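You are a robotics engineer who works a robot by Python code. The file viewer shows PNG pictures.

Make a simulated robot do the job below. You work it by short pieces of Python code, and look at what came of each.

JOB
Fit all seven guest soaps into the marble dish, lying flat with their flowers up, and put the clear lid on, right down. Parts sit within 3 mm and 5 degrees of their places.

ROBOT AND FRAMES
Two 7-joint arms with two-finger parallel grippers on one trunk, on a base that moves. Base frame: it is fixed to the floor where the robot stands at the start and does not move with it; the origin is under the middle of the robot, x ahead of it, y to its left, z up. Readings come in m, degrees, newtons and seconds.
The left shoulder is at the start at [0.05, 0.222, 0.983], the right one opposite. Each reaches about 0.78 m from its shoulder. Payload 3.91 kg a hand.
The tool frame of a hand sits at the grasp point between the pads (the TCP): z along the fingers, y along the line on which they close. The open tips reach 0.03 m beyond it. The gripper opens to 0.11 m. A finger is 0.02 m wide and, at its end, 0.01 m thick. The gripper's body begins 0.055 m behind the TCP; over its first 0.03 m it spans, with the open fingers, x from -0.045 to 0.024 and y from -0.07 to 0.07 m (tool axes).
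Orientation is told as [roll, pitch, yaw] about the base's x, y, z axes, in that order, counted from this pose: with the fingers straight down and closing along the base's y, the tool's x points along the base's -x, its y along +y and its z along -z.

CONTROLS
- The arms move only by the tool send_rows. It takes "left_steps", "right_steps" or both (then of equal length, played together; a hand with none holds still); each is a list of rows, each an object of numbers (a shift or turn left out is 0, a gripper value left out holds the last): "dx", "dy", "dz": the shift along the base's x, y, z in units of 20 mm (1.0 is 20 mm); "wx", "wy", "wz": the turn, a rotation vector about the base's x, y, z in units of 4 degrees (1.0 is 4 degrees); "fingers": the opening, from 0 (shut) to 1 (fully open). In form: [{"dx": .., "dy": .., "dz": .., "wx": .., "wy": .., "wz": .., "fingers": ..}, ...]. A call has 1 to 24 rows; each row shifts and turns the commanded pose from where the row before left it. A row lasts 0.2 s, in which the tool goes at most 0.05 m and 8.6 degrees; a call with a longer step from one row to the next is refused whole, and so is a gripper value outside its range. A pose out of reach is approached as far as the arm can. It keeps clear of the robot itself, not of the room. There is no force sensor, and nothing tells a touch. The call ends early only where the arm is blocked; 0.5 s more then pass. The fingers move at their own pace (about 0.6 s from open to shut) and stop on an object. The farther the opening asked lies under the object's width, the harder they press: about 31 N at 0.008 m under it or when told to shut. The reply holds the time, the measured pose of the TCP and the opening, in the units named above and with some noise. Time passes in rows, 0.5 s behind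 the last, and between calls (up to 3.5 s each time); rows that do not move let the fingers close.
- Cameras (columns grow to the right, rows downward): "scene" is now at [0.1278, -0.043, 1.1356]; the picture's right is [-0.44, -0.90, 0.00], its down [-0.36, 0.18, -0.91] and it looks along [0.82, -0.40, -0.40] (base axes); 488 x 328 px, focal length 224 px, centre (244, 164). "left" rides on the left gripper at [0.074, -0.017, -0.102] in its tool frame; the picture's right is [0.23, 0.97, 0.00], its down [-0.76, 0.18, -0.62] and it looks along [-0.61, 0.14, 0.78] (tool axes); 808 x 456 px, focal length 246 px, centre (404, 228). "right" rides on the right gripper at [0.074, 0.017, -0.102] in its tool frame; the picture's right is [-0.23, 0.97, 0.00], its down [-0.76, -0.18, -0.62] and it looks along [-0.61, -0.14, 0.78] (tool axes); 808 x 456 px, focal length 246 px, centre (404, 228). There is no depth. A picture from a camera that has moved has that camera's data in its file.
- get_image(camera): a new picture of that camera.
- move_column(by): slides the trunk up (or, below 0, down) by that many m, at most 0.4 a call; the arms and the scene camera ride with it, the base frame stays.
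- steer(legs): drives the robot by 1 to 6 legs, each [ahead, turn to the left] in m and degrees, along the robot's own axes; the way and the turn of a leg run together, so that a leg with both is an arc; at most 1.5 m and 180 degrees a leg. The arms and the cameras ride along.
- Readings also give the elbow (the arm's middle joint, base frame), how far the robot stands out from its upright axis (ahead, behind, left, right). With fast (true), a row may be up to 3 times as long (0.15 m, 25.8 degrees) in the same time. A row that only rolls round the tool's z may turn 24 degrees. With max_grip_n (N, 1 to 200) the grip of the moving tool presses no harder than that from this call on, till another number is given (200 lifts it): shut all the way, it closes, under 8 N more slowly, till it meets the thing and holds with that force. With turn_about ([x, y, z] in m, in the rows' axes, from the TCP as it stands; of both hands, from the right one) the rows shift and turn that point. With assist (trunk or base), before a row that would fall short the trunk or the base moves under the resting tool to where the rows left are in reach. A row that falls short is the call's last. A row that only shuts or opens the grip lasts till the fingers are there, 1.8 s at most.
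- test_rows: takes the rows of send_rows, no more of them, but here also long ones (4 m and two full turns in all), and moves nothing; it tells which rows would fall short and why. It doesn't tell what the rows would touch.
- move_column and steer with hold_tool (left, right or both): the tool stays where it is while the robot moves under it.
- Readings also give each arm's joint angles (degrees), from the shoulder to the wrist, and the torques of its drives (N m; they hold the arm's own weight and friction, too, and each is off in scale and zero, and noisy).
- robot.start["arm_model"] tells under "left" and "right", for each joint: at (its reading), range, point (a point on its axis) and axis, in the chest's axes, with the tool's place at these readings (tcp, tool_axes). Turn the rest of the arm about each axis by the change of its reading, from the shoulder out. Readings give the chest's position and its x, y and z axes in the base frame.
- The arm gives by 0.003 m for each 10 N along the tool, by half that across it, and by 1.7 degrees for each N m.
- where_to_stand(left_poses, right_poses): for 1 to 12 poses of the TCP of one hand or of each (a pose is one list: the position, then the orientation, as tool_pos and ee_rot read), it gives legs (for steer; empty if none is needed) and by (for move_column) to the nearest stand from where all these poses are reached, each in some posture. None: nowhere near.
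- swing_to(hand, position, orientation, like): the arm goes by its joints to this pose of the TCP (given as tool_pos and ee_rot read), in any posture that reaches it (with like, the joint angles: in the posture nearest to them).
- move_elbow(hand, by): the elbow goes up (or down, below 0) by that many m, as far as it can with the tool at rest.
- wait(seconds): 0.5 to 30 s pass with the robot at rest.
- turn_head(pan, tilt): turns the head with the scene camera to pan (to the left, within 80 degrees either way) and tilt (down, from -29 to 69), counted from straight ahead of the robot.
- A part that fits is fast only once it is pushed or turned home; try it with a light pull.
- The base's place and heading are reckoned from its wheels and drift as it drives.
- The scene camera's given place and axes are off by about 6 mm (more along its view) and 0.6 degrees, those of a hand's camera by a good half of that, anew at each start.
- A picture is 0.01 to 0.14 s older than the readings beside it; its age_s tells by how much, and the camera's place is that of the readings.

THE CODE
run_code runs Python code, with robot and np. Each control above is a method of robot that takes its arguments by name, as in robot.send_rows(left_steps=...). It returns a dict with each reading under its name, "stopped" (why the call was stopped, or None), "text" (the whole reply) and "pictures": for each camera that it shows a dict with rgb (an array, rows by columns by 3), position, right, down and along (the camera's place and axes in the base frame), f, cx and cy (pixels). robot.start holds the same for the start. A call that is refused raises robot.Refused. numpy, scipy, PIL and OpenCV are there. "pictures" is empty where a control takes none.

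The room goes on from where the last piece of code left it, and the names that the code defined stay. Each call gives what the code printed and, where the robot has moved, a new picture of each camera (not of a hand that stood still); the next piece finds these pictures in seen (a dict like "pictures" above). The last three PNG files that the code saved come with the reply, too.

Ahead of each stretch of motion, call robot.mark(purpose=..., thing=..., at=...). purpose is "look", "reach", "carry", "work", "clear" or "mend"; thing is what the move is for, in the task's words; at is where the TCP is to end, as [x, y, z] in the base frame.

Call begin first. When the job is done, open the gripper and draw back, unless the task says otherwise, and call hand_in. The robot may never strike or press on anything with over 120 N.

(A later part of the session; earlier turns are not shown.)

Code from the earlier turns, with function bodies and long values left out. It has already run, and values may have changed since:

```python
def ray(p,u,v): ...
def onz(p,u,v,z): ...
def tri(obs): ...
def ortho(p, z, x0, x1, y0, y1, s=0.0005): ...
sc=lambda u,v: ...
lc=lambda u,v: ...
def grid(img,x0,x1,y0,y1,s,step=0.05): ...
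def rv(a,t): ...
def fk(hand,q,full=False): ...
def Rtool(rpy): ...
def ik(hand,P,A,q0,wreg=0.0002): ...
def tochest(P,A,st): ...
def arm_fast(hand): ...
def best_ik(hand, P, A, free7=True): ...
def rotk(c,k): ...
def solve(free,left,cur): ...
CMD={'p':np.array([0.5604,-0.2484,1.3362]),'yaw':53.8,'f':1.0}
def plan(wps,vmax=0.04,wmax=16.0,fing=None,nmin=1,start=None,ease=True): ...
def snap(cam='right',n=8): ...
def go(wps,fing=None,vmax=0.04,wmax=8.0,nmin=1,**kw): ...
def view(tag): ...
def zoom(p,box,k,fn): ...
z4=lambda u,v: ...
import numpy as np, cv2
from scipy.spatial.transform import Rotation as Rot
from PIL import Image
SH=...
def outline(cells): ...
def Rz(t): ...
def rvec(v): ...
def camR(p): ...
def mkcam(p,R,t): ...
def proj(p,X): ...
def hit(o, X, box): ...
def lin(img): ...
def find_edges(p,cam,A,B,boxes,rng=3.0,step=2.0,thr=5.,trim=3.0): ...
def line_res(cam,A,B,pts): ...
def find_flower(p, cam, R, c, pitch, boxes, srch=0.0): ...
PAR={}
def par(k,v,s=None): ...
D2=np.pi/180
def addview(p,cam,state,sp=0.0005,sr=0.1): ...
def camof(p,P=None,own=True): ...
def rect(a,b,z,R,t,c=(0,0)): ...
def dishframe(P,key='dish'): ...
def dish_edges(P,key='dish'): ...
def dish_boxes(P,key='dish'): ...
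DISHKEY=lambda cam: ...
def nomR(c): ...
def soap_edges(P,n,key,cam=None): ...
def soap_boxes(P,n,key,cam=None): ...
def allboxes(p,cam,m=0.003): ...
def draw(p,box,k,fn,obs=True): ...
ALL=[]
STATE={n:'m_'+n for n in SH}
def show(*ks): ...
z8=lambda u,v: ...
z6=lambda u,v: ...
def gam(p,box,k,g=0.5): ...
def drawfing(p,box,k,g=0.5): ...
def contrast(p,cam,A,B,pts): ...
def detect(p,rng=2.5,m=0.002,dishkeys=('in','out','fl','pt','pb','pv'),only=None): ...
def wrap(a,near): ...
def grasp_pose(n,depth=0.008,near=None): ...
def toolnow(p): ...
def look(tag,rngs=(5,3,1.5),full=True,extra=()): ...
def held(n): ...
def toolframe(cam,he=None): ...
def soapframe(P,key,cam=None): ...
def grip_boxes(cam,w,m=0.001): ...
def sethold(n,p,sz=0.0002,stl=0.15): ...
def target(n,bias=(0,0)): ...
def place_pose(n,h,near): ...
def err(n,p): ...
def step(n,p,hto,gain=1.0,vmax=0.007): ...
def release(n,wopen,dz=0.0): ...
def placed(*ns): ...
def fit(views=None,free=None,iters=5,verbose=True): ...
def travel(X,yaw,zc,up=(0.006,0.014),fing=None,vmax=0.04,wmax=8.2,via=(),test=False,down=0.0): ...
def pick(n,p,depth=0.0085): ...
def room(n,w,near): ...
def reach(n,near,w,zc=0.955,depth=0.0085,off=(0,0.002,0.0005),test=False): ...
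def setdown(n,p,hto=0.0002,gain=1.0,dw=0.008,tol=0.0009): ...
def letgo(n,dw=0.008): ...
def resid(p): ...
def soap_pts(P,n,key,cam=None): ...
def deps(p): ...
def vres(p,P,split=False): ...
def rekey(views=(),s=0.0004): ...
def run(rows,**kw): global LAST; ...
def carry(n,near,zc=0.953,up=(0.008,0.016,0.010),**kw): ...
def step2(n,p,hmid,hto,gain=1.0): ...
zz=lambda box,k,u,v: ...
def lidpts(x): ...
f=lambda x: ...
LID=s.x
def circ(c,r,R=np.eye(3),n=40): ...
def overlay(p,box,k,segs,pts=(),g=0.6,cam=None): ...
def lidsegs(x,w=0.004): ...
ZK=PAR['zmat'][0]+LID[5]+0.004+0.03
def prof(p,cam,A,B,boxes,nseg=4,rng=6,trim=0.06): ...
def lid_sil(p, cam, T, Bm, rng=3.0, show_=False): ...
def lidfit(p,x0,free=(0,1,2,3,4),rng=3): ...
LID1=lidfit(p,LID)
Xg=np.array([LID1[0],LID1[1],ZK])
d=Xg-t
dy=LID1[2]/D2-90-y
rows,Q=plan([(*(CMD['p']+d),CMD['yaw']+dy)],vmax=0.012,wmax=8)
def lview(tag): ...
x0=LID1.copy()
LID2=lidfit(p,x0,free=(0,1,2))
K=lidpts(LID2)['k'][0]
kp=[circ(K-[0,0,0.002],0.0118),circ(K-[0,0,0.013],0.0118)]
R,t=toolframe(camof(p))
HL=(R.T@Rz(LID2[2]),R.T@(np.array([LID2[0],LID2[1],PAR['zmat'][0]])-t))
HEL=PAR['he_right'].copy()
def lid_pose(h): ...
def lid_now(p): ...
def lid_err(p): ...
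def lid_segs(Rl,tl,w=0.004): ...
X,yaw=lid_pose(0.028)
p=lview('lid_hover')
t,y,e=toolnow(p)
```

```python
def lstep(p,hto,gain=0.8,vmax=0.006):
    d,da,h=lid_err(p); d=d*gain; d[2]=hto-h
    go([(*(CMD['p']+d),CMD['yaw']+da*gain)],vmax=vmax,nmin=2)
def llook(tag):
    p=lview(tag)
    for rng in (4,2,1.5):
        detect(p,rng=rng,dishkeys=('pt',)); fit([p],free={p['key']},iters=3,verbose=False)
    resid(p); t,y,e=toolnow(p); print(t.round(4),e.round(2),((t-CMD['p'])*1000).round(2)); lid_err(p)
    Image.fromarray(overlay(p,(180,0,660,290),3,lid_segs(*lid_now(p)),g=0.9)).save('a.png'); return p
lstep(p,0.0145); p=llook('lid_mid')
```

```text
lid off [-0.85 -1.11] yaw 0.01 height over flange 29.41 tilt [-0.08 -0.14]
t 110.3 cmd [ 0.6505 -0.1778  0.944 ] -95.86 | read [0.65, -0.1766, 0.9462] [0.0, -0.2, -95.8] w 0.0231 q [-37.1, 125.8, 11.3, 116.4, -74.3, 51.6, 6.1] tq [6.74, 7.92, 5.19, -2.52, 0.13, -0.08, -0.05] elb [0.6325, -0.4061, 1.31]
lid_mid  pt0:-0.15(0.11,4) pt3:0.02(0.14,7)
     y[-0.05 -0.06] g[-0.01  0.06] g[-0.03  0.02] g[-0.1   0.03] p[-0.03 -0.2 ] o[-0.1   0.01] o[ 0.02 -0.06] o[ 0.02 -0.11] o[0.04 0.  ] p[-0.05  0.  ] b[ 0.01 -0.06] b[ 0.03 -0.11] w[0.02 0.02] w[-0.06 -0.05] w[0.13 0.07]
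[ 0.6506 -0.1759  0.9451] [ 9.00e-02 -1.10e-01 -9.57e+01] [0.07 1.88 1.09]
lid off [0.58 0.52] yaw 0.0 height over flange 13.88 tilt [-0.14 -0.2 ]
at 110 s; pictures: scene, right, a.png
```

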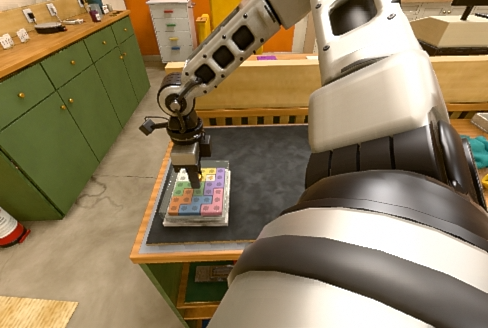

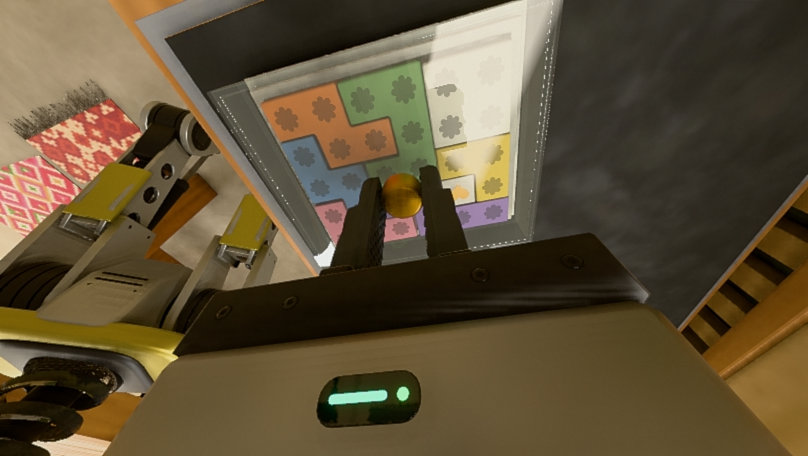

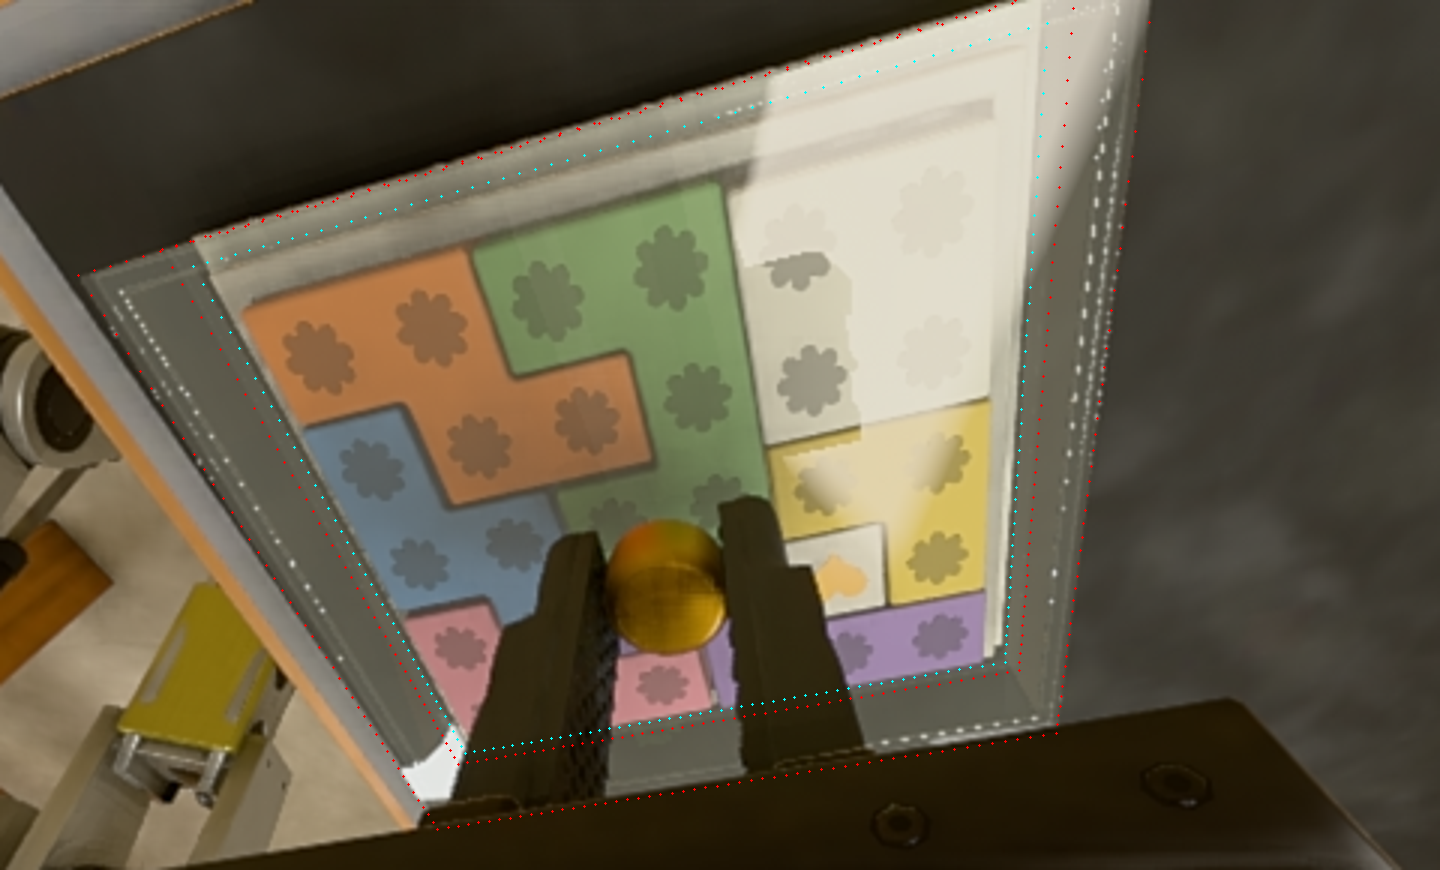

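```python
d,da,h=lid_err(p); d*=0.7
run([{'dx':d[0]/0.02,'dy':d[1]/0.02,'dz':-0.0006/0.02}]+[{'dz':(0.007-h+0.0006)/2/0.02}]*2)
p=llook('lid_on'); d,da,h=lid_err(p)
if h<0.009:
    robot.mark(purpose="work",thing="clear lid (press right down)",at=lid_pose(0)[0].round(4).tolist())
    lstep(p,-0.003,gain=0.6,vmax=0.004); p=llook('lid_down')
```

```text
lid off [0.58 0.52] yaw 0.0 height over flange 13.88 tilt [-0.14 -0.2 ]
t 111.3 cmd [ 0.65   -0.1781  0.9372] -95.86 | read [0.6499, -0.1781, 0.9374] [0.1, -0.1, -95.8] w 0.0231 q [-38.4, 125.9, 11.2, 116.4, -75.3, 50.3, 6.7] tq [6.0, 7.12, 4.59, -1.79, 0.05, -0.1, 0.04] elb [0.6345, -0.4039, 1.3047]
lid_on  pt0:-0.10(0.11,4) pt3:-0.02(0.11,8)
     y[ 0.06 -0.  ] y[1.57 0.41] g[-0.    0.06] g[ 0.03 -0.11] g[-0.09  0.05] p[-0.03 -0.28] o[-0.1   0.01] o[ 0.03 -0.03] o[-0.    0.02] o[ 0.06 -0.03] p[-0.07 -0.01] b[-0.08 -0.08] b[ 0.01 -0.08] w[-0.02  0.03] w[ 0.14 -0.07] w[-0.01  0.07]
[ 0.6501 -0.1767  0.9377] [ 1.100e-01 -5.000e-02 -9.569e+01] [0.08 1.41 0.59]
lid off [ 0.25 -0.24] yaw 0.01 height over flange 6.49 tilt [-0.08 -0.22]
lid off [ 0.25 -0.24] yaw 0.01 height over flange 6.49 tilt [-0.08 -0.22]
lid off [ 0.25 -0.24] yaw 0.01 height over flange 6.49 tilt [-0.08 -0.22]
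t 112.2 cmd [ 0.6499 -0.178   0.9277] -95.87 | read [0.6479, -0.1786, 0.9318] [-0.1, -0.1, -95.8] w 0.0231 q [-39.8, 126.1, 11.4, 116.0, -75.7, 49.4, 6.8] tq [3.92, 6.44, 3.34, -1.39, 0.17, -0.67, -0.08] elb [0.6332, -0.3989, 1.305]
lid_down  pt0:-0.22(0.05,5) pt3:0.05(0.07,8)
     y[ 0.03 -0.05] y[-0.02  0.05] g[0.   0.07] g[ 0.07 -0.14] g[-0.07  0.06] p[-0.03 -0.18] o[-0.05 -0.06] o[ 0.12 -0.07] o[ 0.06 -0.  ] o[ 0.02 -0.02] p[ 0.02 -0.07] b[-0.05 -0.12] b[-0.01 -0.16] w[-0.07  0.03] w[-0.57  0.23]
[ 0.6496 -0.177   0.9321] [-6.000e-02 -7.000e-02 -9.568e+01] [-0.26  0.95  4.44]
lid off [-0.37 -0.62] yaw 0.02 height over flange 0.85 tilt [-0.1  -0.05]
at 112 s; pictures: scene, right, a.png
```

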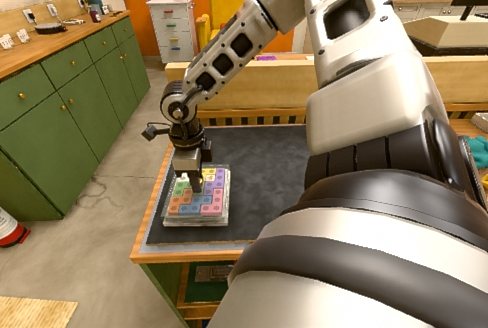

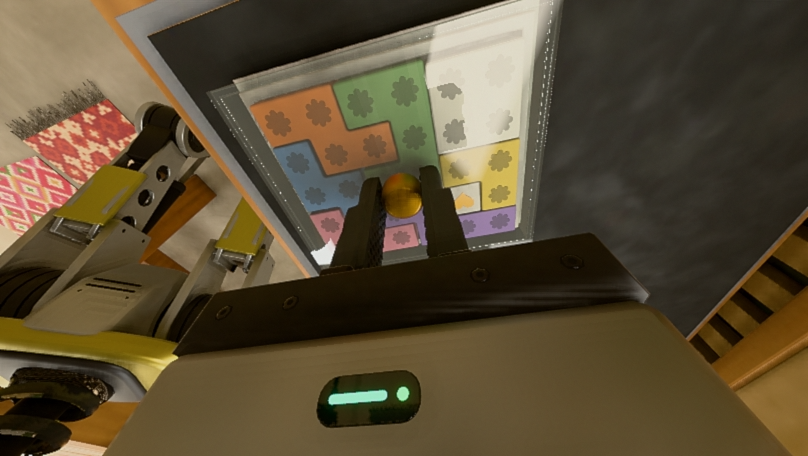

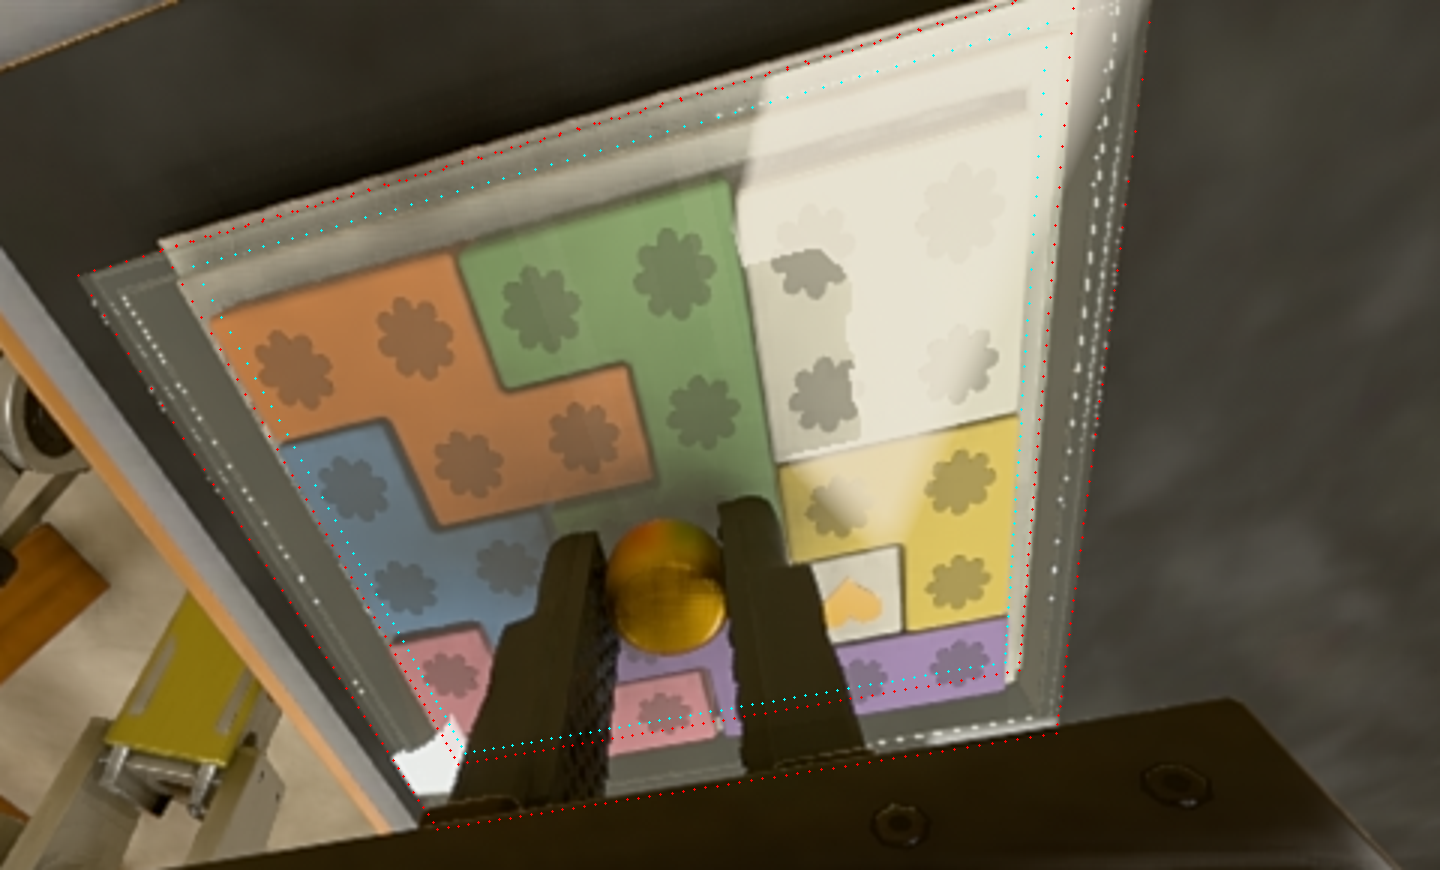

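```python
_,_,h0=lid_err(p)
run([{'dz':-0.0016/0.02}]*2)
p=llook('lid_press'); _,_,h1=lid_err(p)
if abs(h1-h0)<0.0008:
    robot.mark(purpose="clear",thing="clear lid",at=[0.62,-0.22,1.03])
    run([{'dz':0.0035/0.02},{'dz':0.0031/0.02},{'fingers':0.45}])
    p=llook('lid_rel')
```

```text
lid off [-0.37 -0.62] yaw 0.02 height over flange 0.85 tilt [-0.1  -0.05]
t 112.8 cmd [ 0.6499 -0.178   0.9245] -95.87 | read [0.6479, -0.1785, 0.9318] [0.0, -0.1, -95.8] w 0.0231 q [-40.0, 126.1, 11.5, 115.8, -75.6, 49.5, 6.7] tq [2.7, 5.08, 2.27, -2.1, -0.07, -1.02, -0.11] elb [0.6316, -0.3995, 1.303]
lid_press  pt0:-0.20(0.05,5) pt3:0.08(0.08,8)
     y[ 0.02 -0.05] y[-0.1   0.08] g[-0.03  0.06] g[ 0.06 -0.14] g[-0.08  0.07] p[-0.04 -0.2 ] o[-0.01 -0.07] o[ 0.12 -0.03] o[ 0.09 -0.04] o[0.03 0.  ] p[ 0.02 -0.1 ] b[-0.06 -0.14] b[-0.04 -0.17] w[-0.04  0.02] w[-0.55  0.25]
[ 0.6497 -0.177   0.9321] [-5.000e-02 -7.000e-02 -9.568e+01] [-0.25  0.96  7.62]
lid off [-0.36 -0.61] yaw 0.02 height over flange 0.84 tilt [-0.1  -0.06]
lid off [-0.36 -0.61] yaw 0.02 height over flange 0.84 tilt [-0.1  -0.06]
t 114.1 cmd [ 0.6499 -0.178   0.9311] -95.87 | read [0.6494, -0.1778, 0.9318] [0.0, -0.2, -95.8] w 0.0497 q [-39.8, 126.2, 11.4, 116.1, -75.7, 49.4, 6.9] tq [5.99, 7.79, 4.87, -2.51, 0.17, -0.1, -0.02] elb [0.6349, -0.3998, 1.3054]
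lid_rel  pt1:-0.11(0.09,7)
     y[-0.17  0.2 ] g[0.03 0.08] g[-0.07 -0.1 ] g[-0.07  0.05] p[ 0.04 -0.09] o[-0.14 -0.05] o[ 0.03 -0.03] o[ 0.06 -0.11] o[ 0.06 -0.09] p[0.1  0.04] p[ 0.03 -0.15] b[-0.1  -0.13] w[-0.01  0.06] w[-0.6   0.41]
[ 0.6497 -0.1765  0.9319] [ 2.000e-02 -2.300e-01 -9.567e+01] [-0.25  1.46  0.83]
lid off [-0.33 -0.27] yaw 0.03 height over flange 0.64 tilt [-0.25 -0.13]
at 114 s; pictures: scene, right, a.png
```

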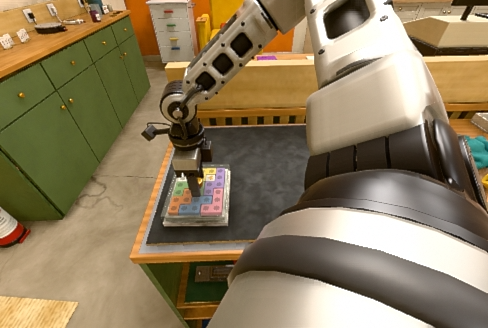

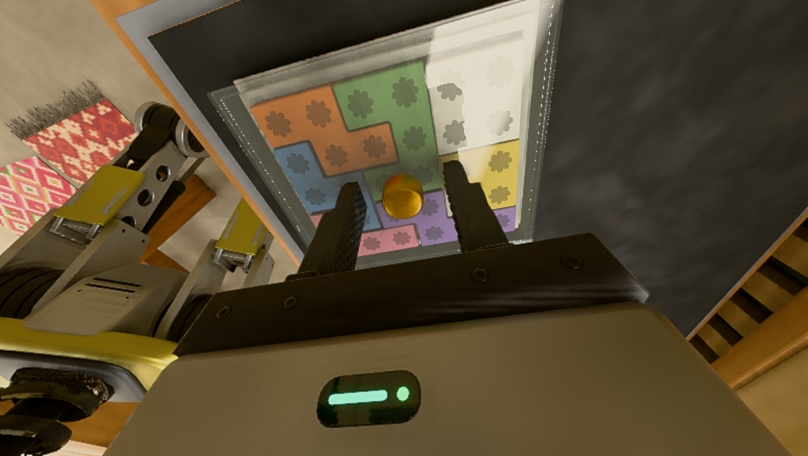

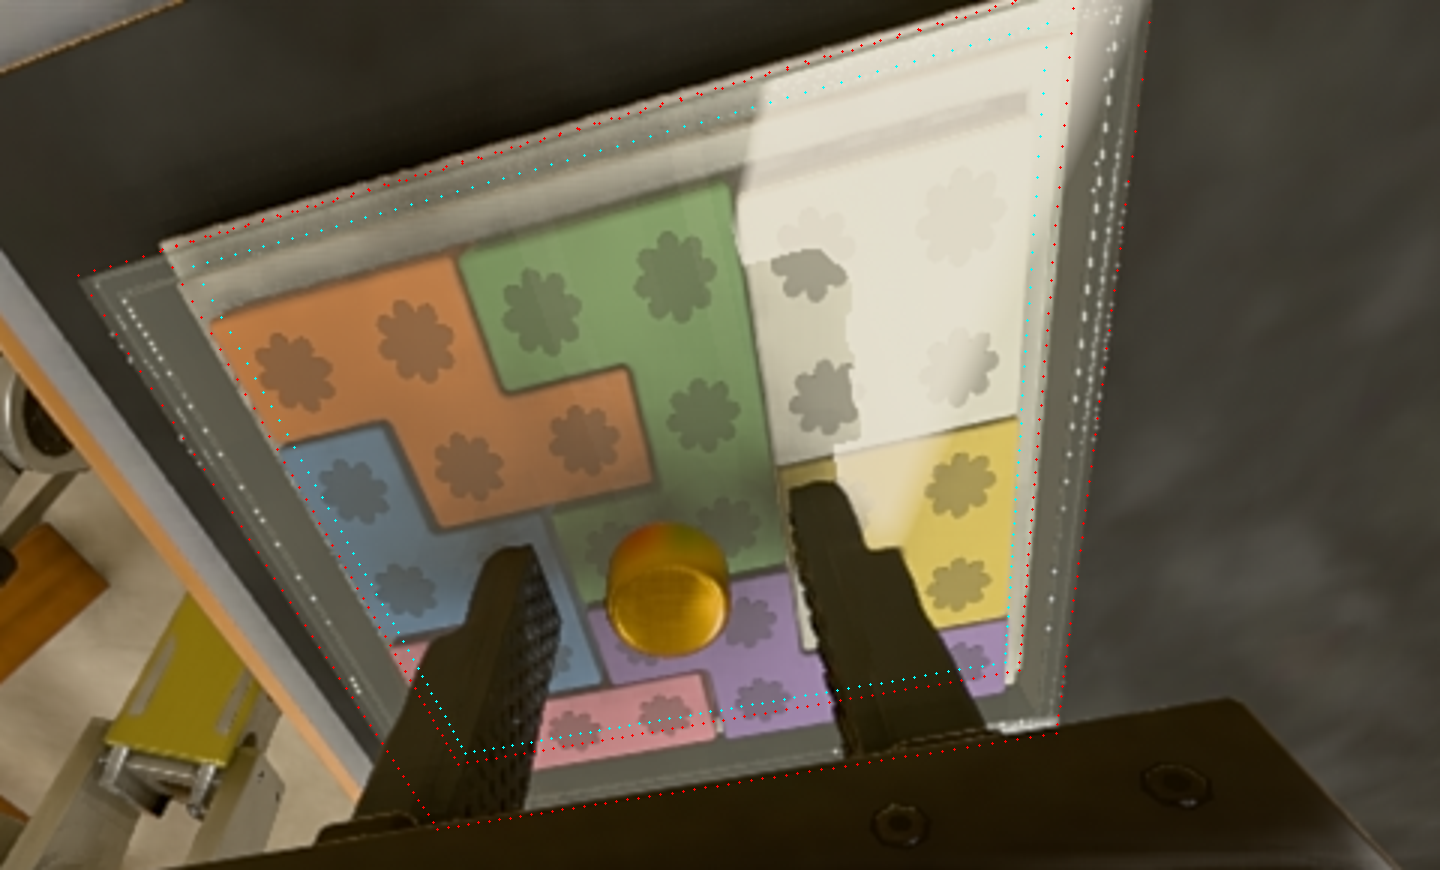

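```python
robot.mark(purpose="clear",thing="clear lid",at=[0.65,-0.165,1.06])
p0=CMD['p'].copy()
go([(p0[0],p0[1],p0[2]+0.035,CMD['yaw']),(0.65,-0.165,1.06,CMD['yaw'])],fing=1.0,vmax=0.03)
p=lview('final')
for rng in (4,2,1.5):
    detect(p,rng=rng,dishkeys=('pt',)); fit([p],free={p['key']},iters=3,verbose=False)
rekey([p],s=0.001); detect(p,rng=1.5,dishkeys=('pt',)); fit([p],free={STATE[n] for n in SH},iters=3,verbose=False); placed(); resid(p)
Rl,tl=lid_now([q for q in ALL if q.get('tag')=='lid_press'][0])
Image.fromarray(overlay(p,(290,10,520,190),6,lid_segs(Rl,tl),g=0.9)).save('a.png')
zoom(snap('scene',16),(145,145,255,245),10,'b.png')
zoom(snap('left',16),(170,0,340,130),8,'c.png')
```

```text
t 115.8 cmd [ 0.65  -0.165  1.06 ] -95.87 | read [0.6509, -0.1642, 1.0605] [-0.1, -0.2, -95.8] w 0.1095 q [-20.8, 127.1, 15.1, 113.8, -60.7, 68.9, -0.3] tq [5.08, 9.03, 5.16, -3.96, 0.09, -0.1, -0.01] elb [0.6051, -0.4325, 1.3465]
yellow placed off [-0.02 -0.75] yaw -0.04
white placed off [-0.69 -1.44] yaw 0.33
green placed off [0.28 0.36] yaw 0.52
purple placed off [ 0.65 -0.31] yaw 0.09
pink placed off [-0.42 -0.1 ] yaw 0.46
orange placed off [0.61 0.71] yaw 0.17
blue placed off [-0.25  1.  ] yaw -0.12
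final  pt0:-0.17(0.14,6) pt1:-0.15(0.08,5) pt2:-0.05(0.08,5) pt3:0.04(0.14,5)
     g[-0.05 -0.03] g[-0.08  0.03] g[-0.01 -0.01] g[ 0.92 -2.24] p[ 0.02 -0.02] p[-0.03  0.03] p[ 0.01 -0.07] p[-0.01 -0.06] o[ 0.03 -0.06] o[0.   0.05] o[-0.05  0.  ] o[ 0.01 -0.03] p[ 0.01 -0.06] p[-0.07  0.06] p[0.01 0.08] p[-0.05 -0.12] b[ 0.01 -0.02] b[ 0.03 -0.01] b[-0.1  -0.02] b[ 0.01 -0.01] w[ 0.18 -0.01] w[-0.01 -0.07] w[-0.22  0.26] w[-0.02  0.01]
at 116 s; pictures: scene, right, a.png, b.png, c.png
```

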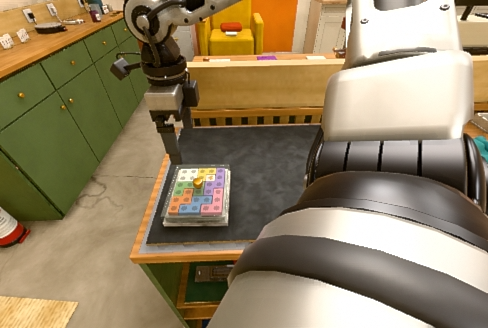

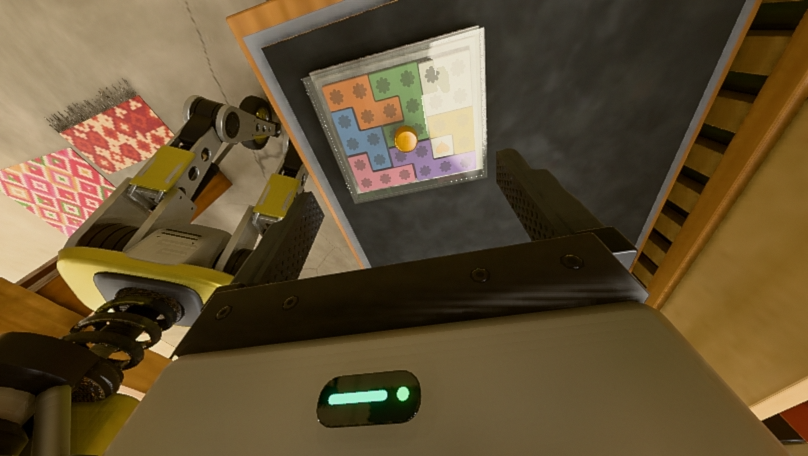

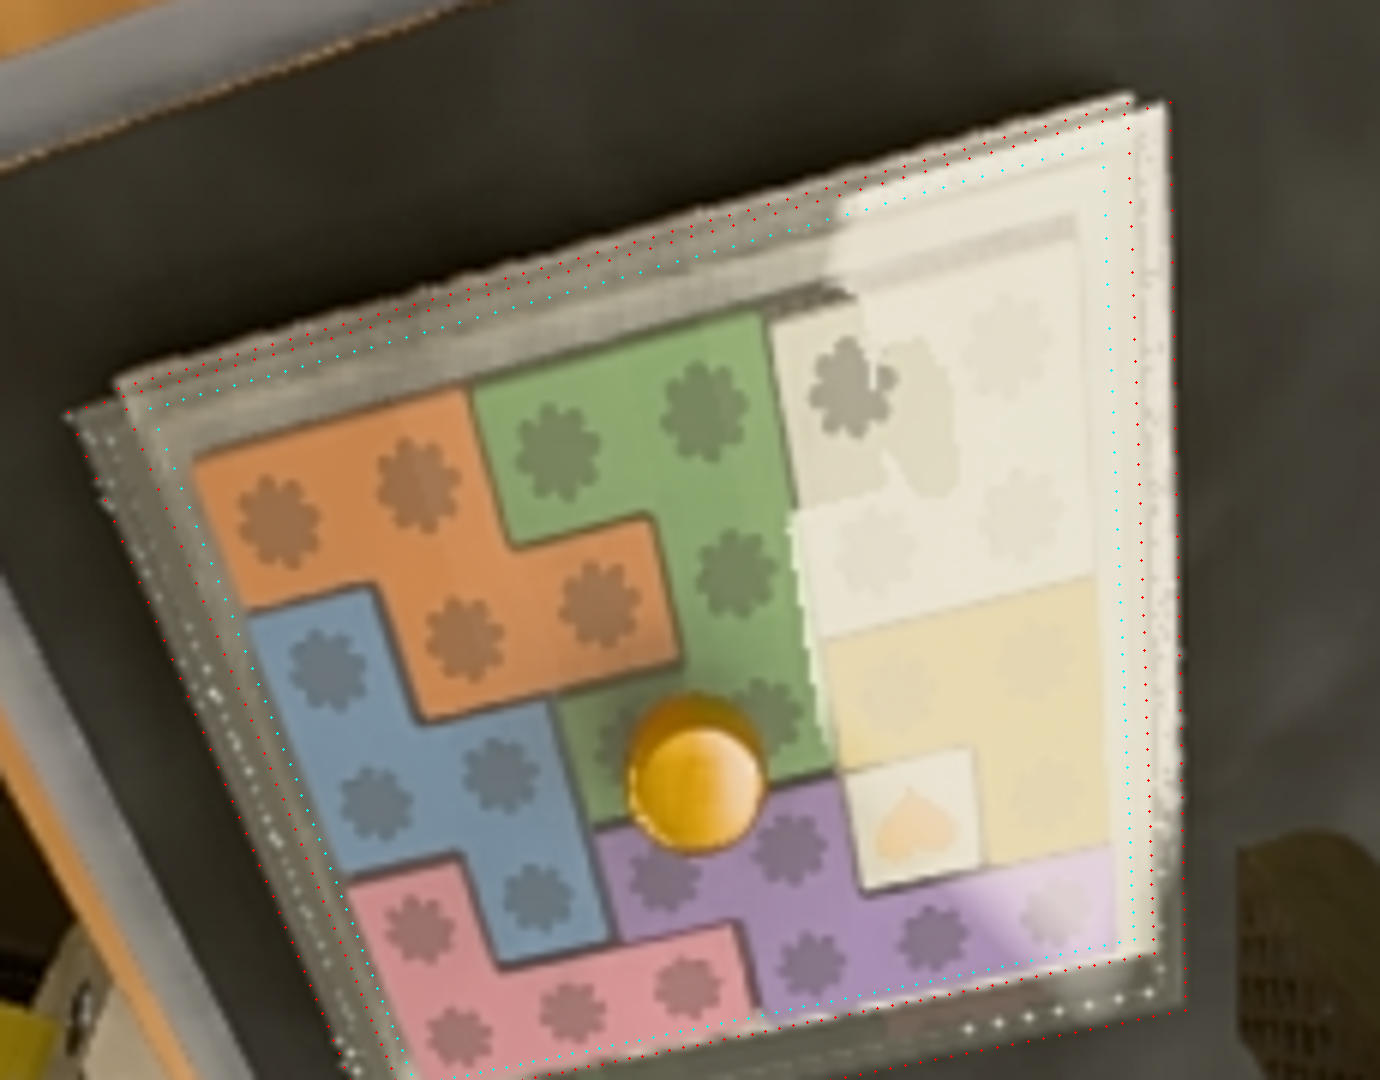

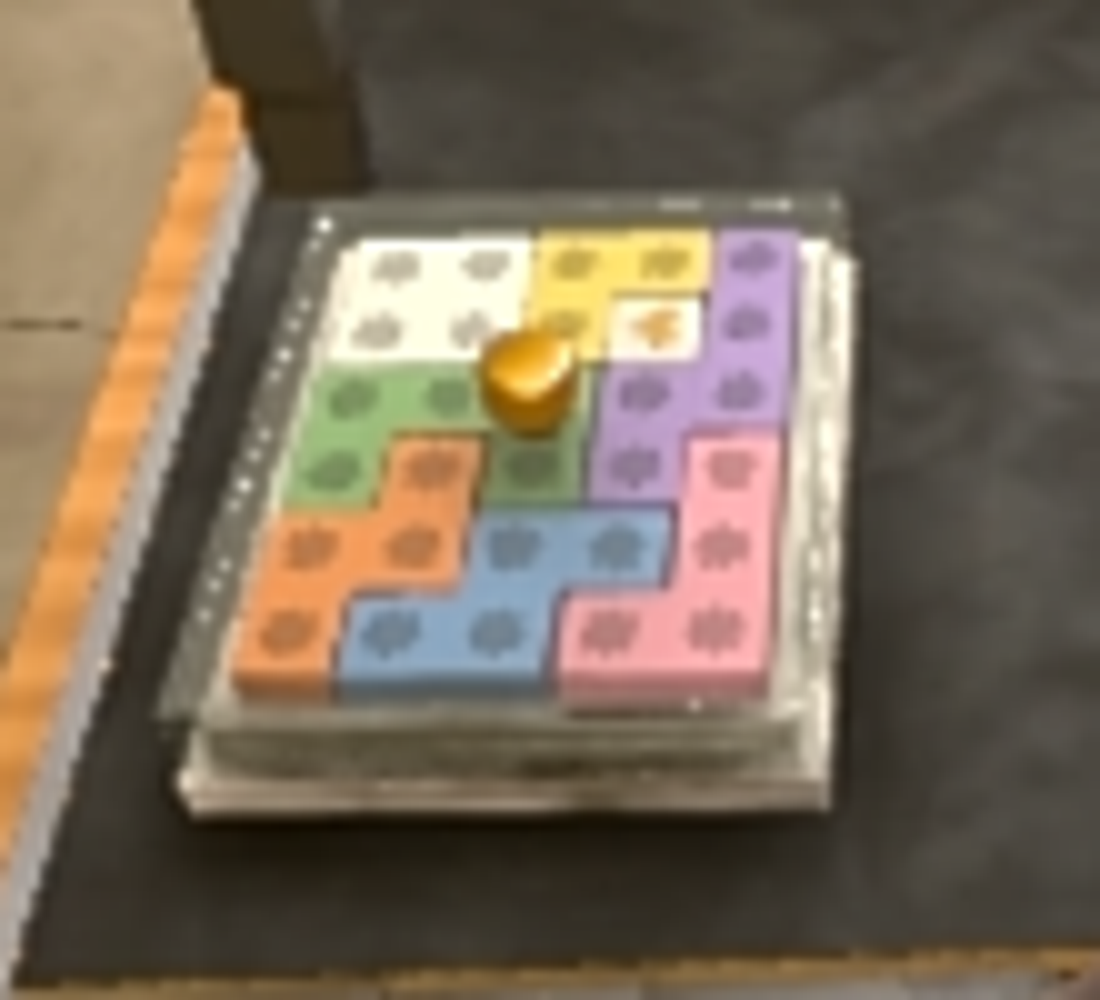

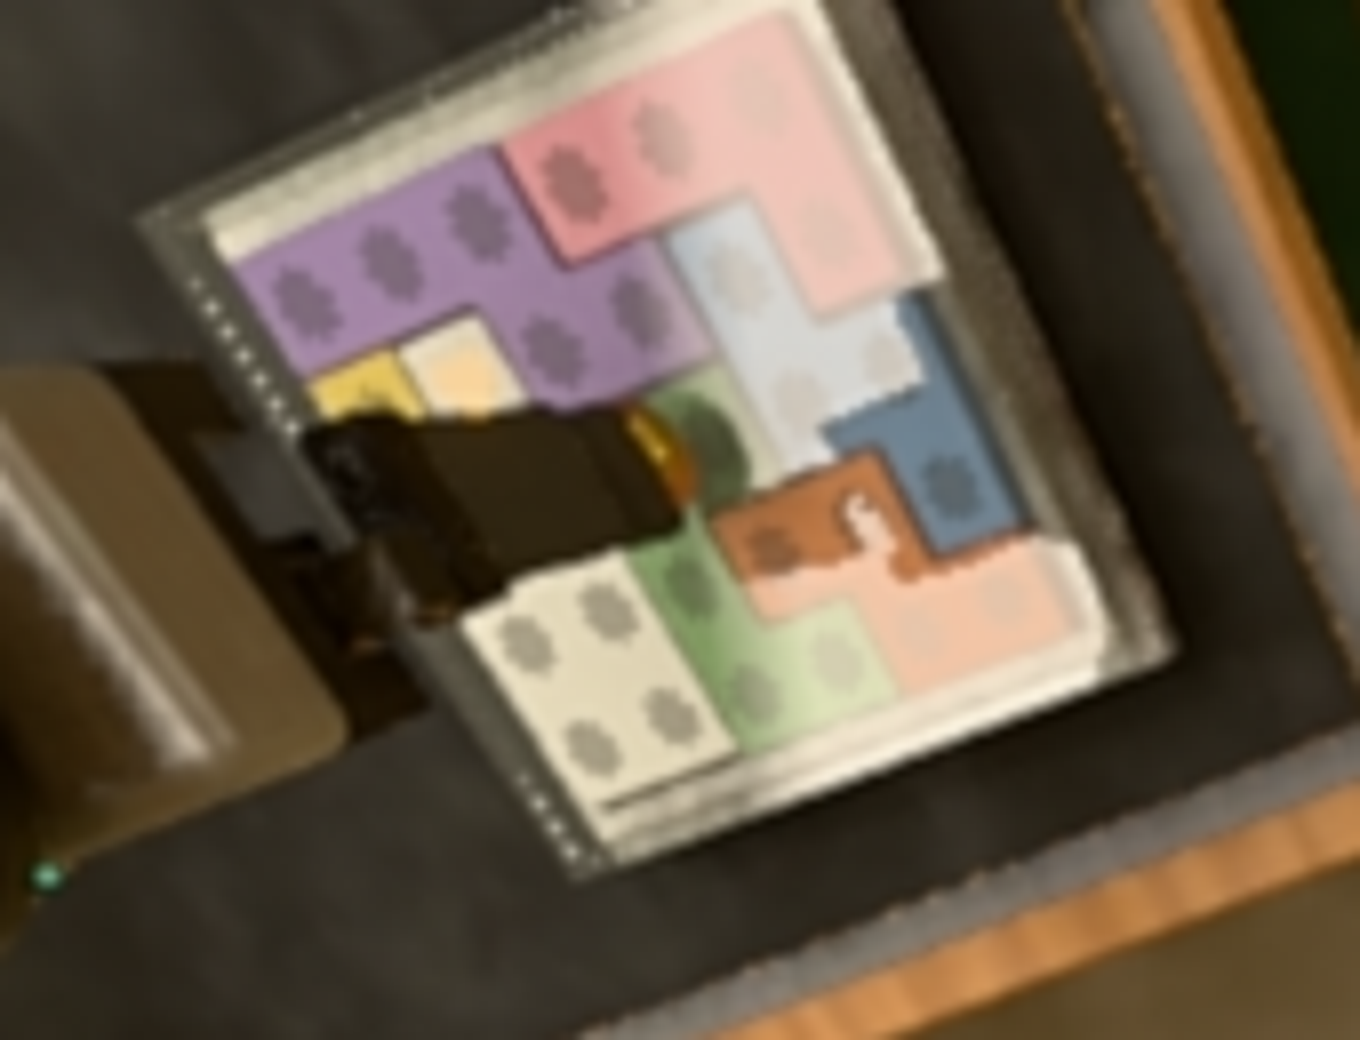

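Request:
hand_in()

```text
Handed in.
```

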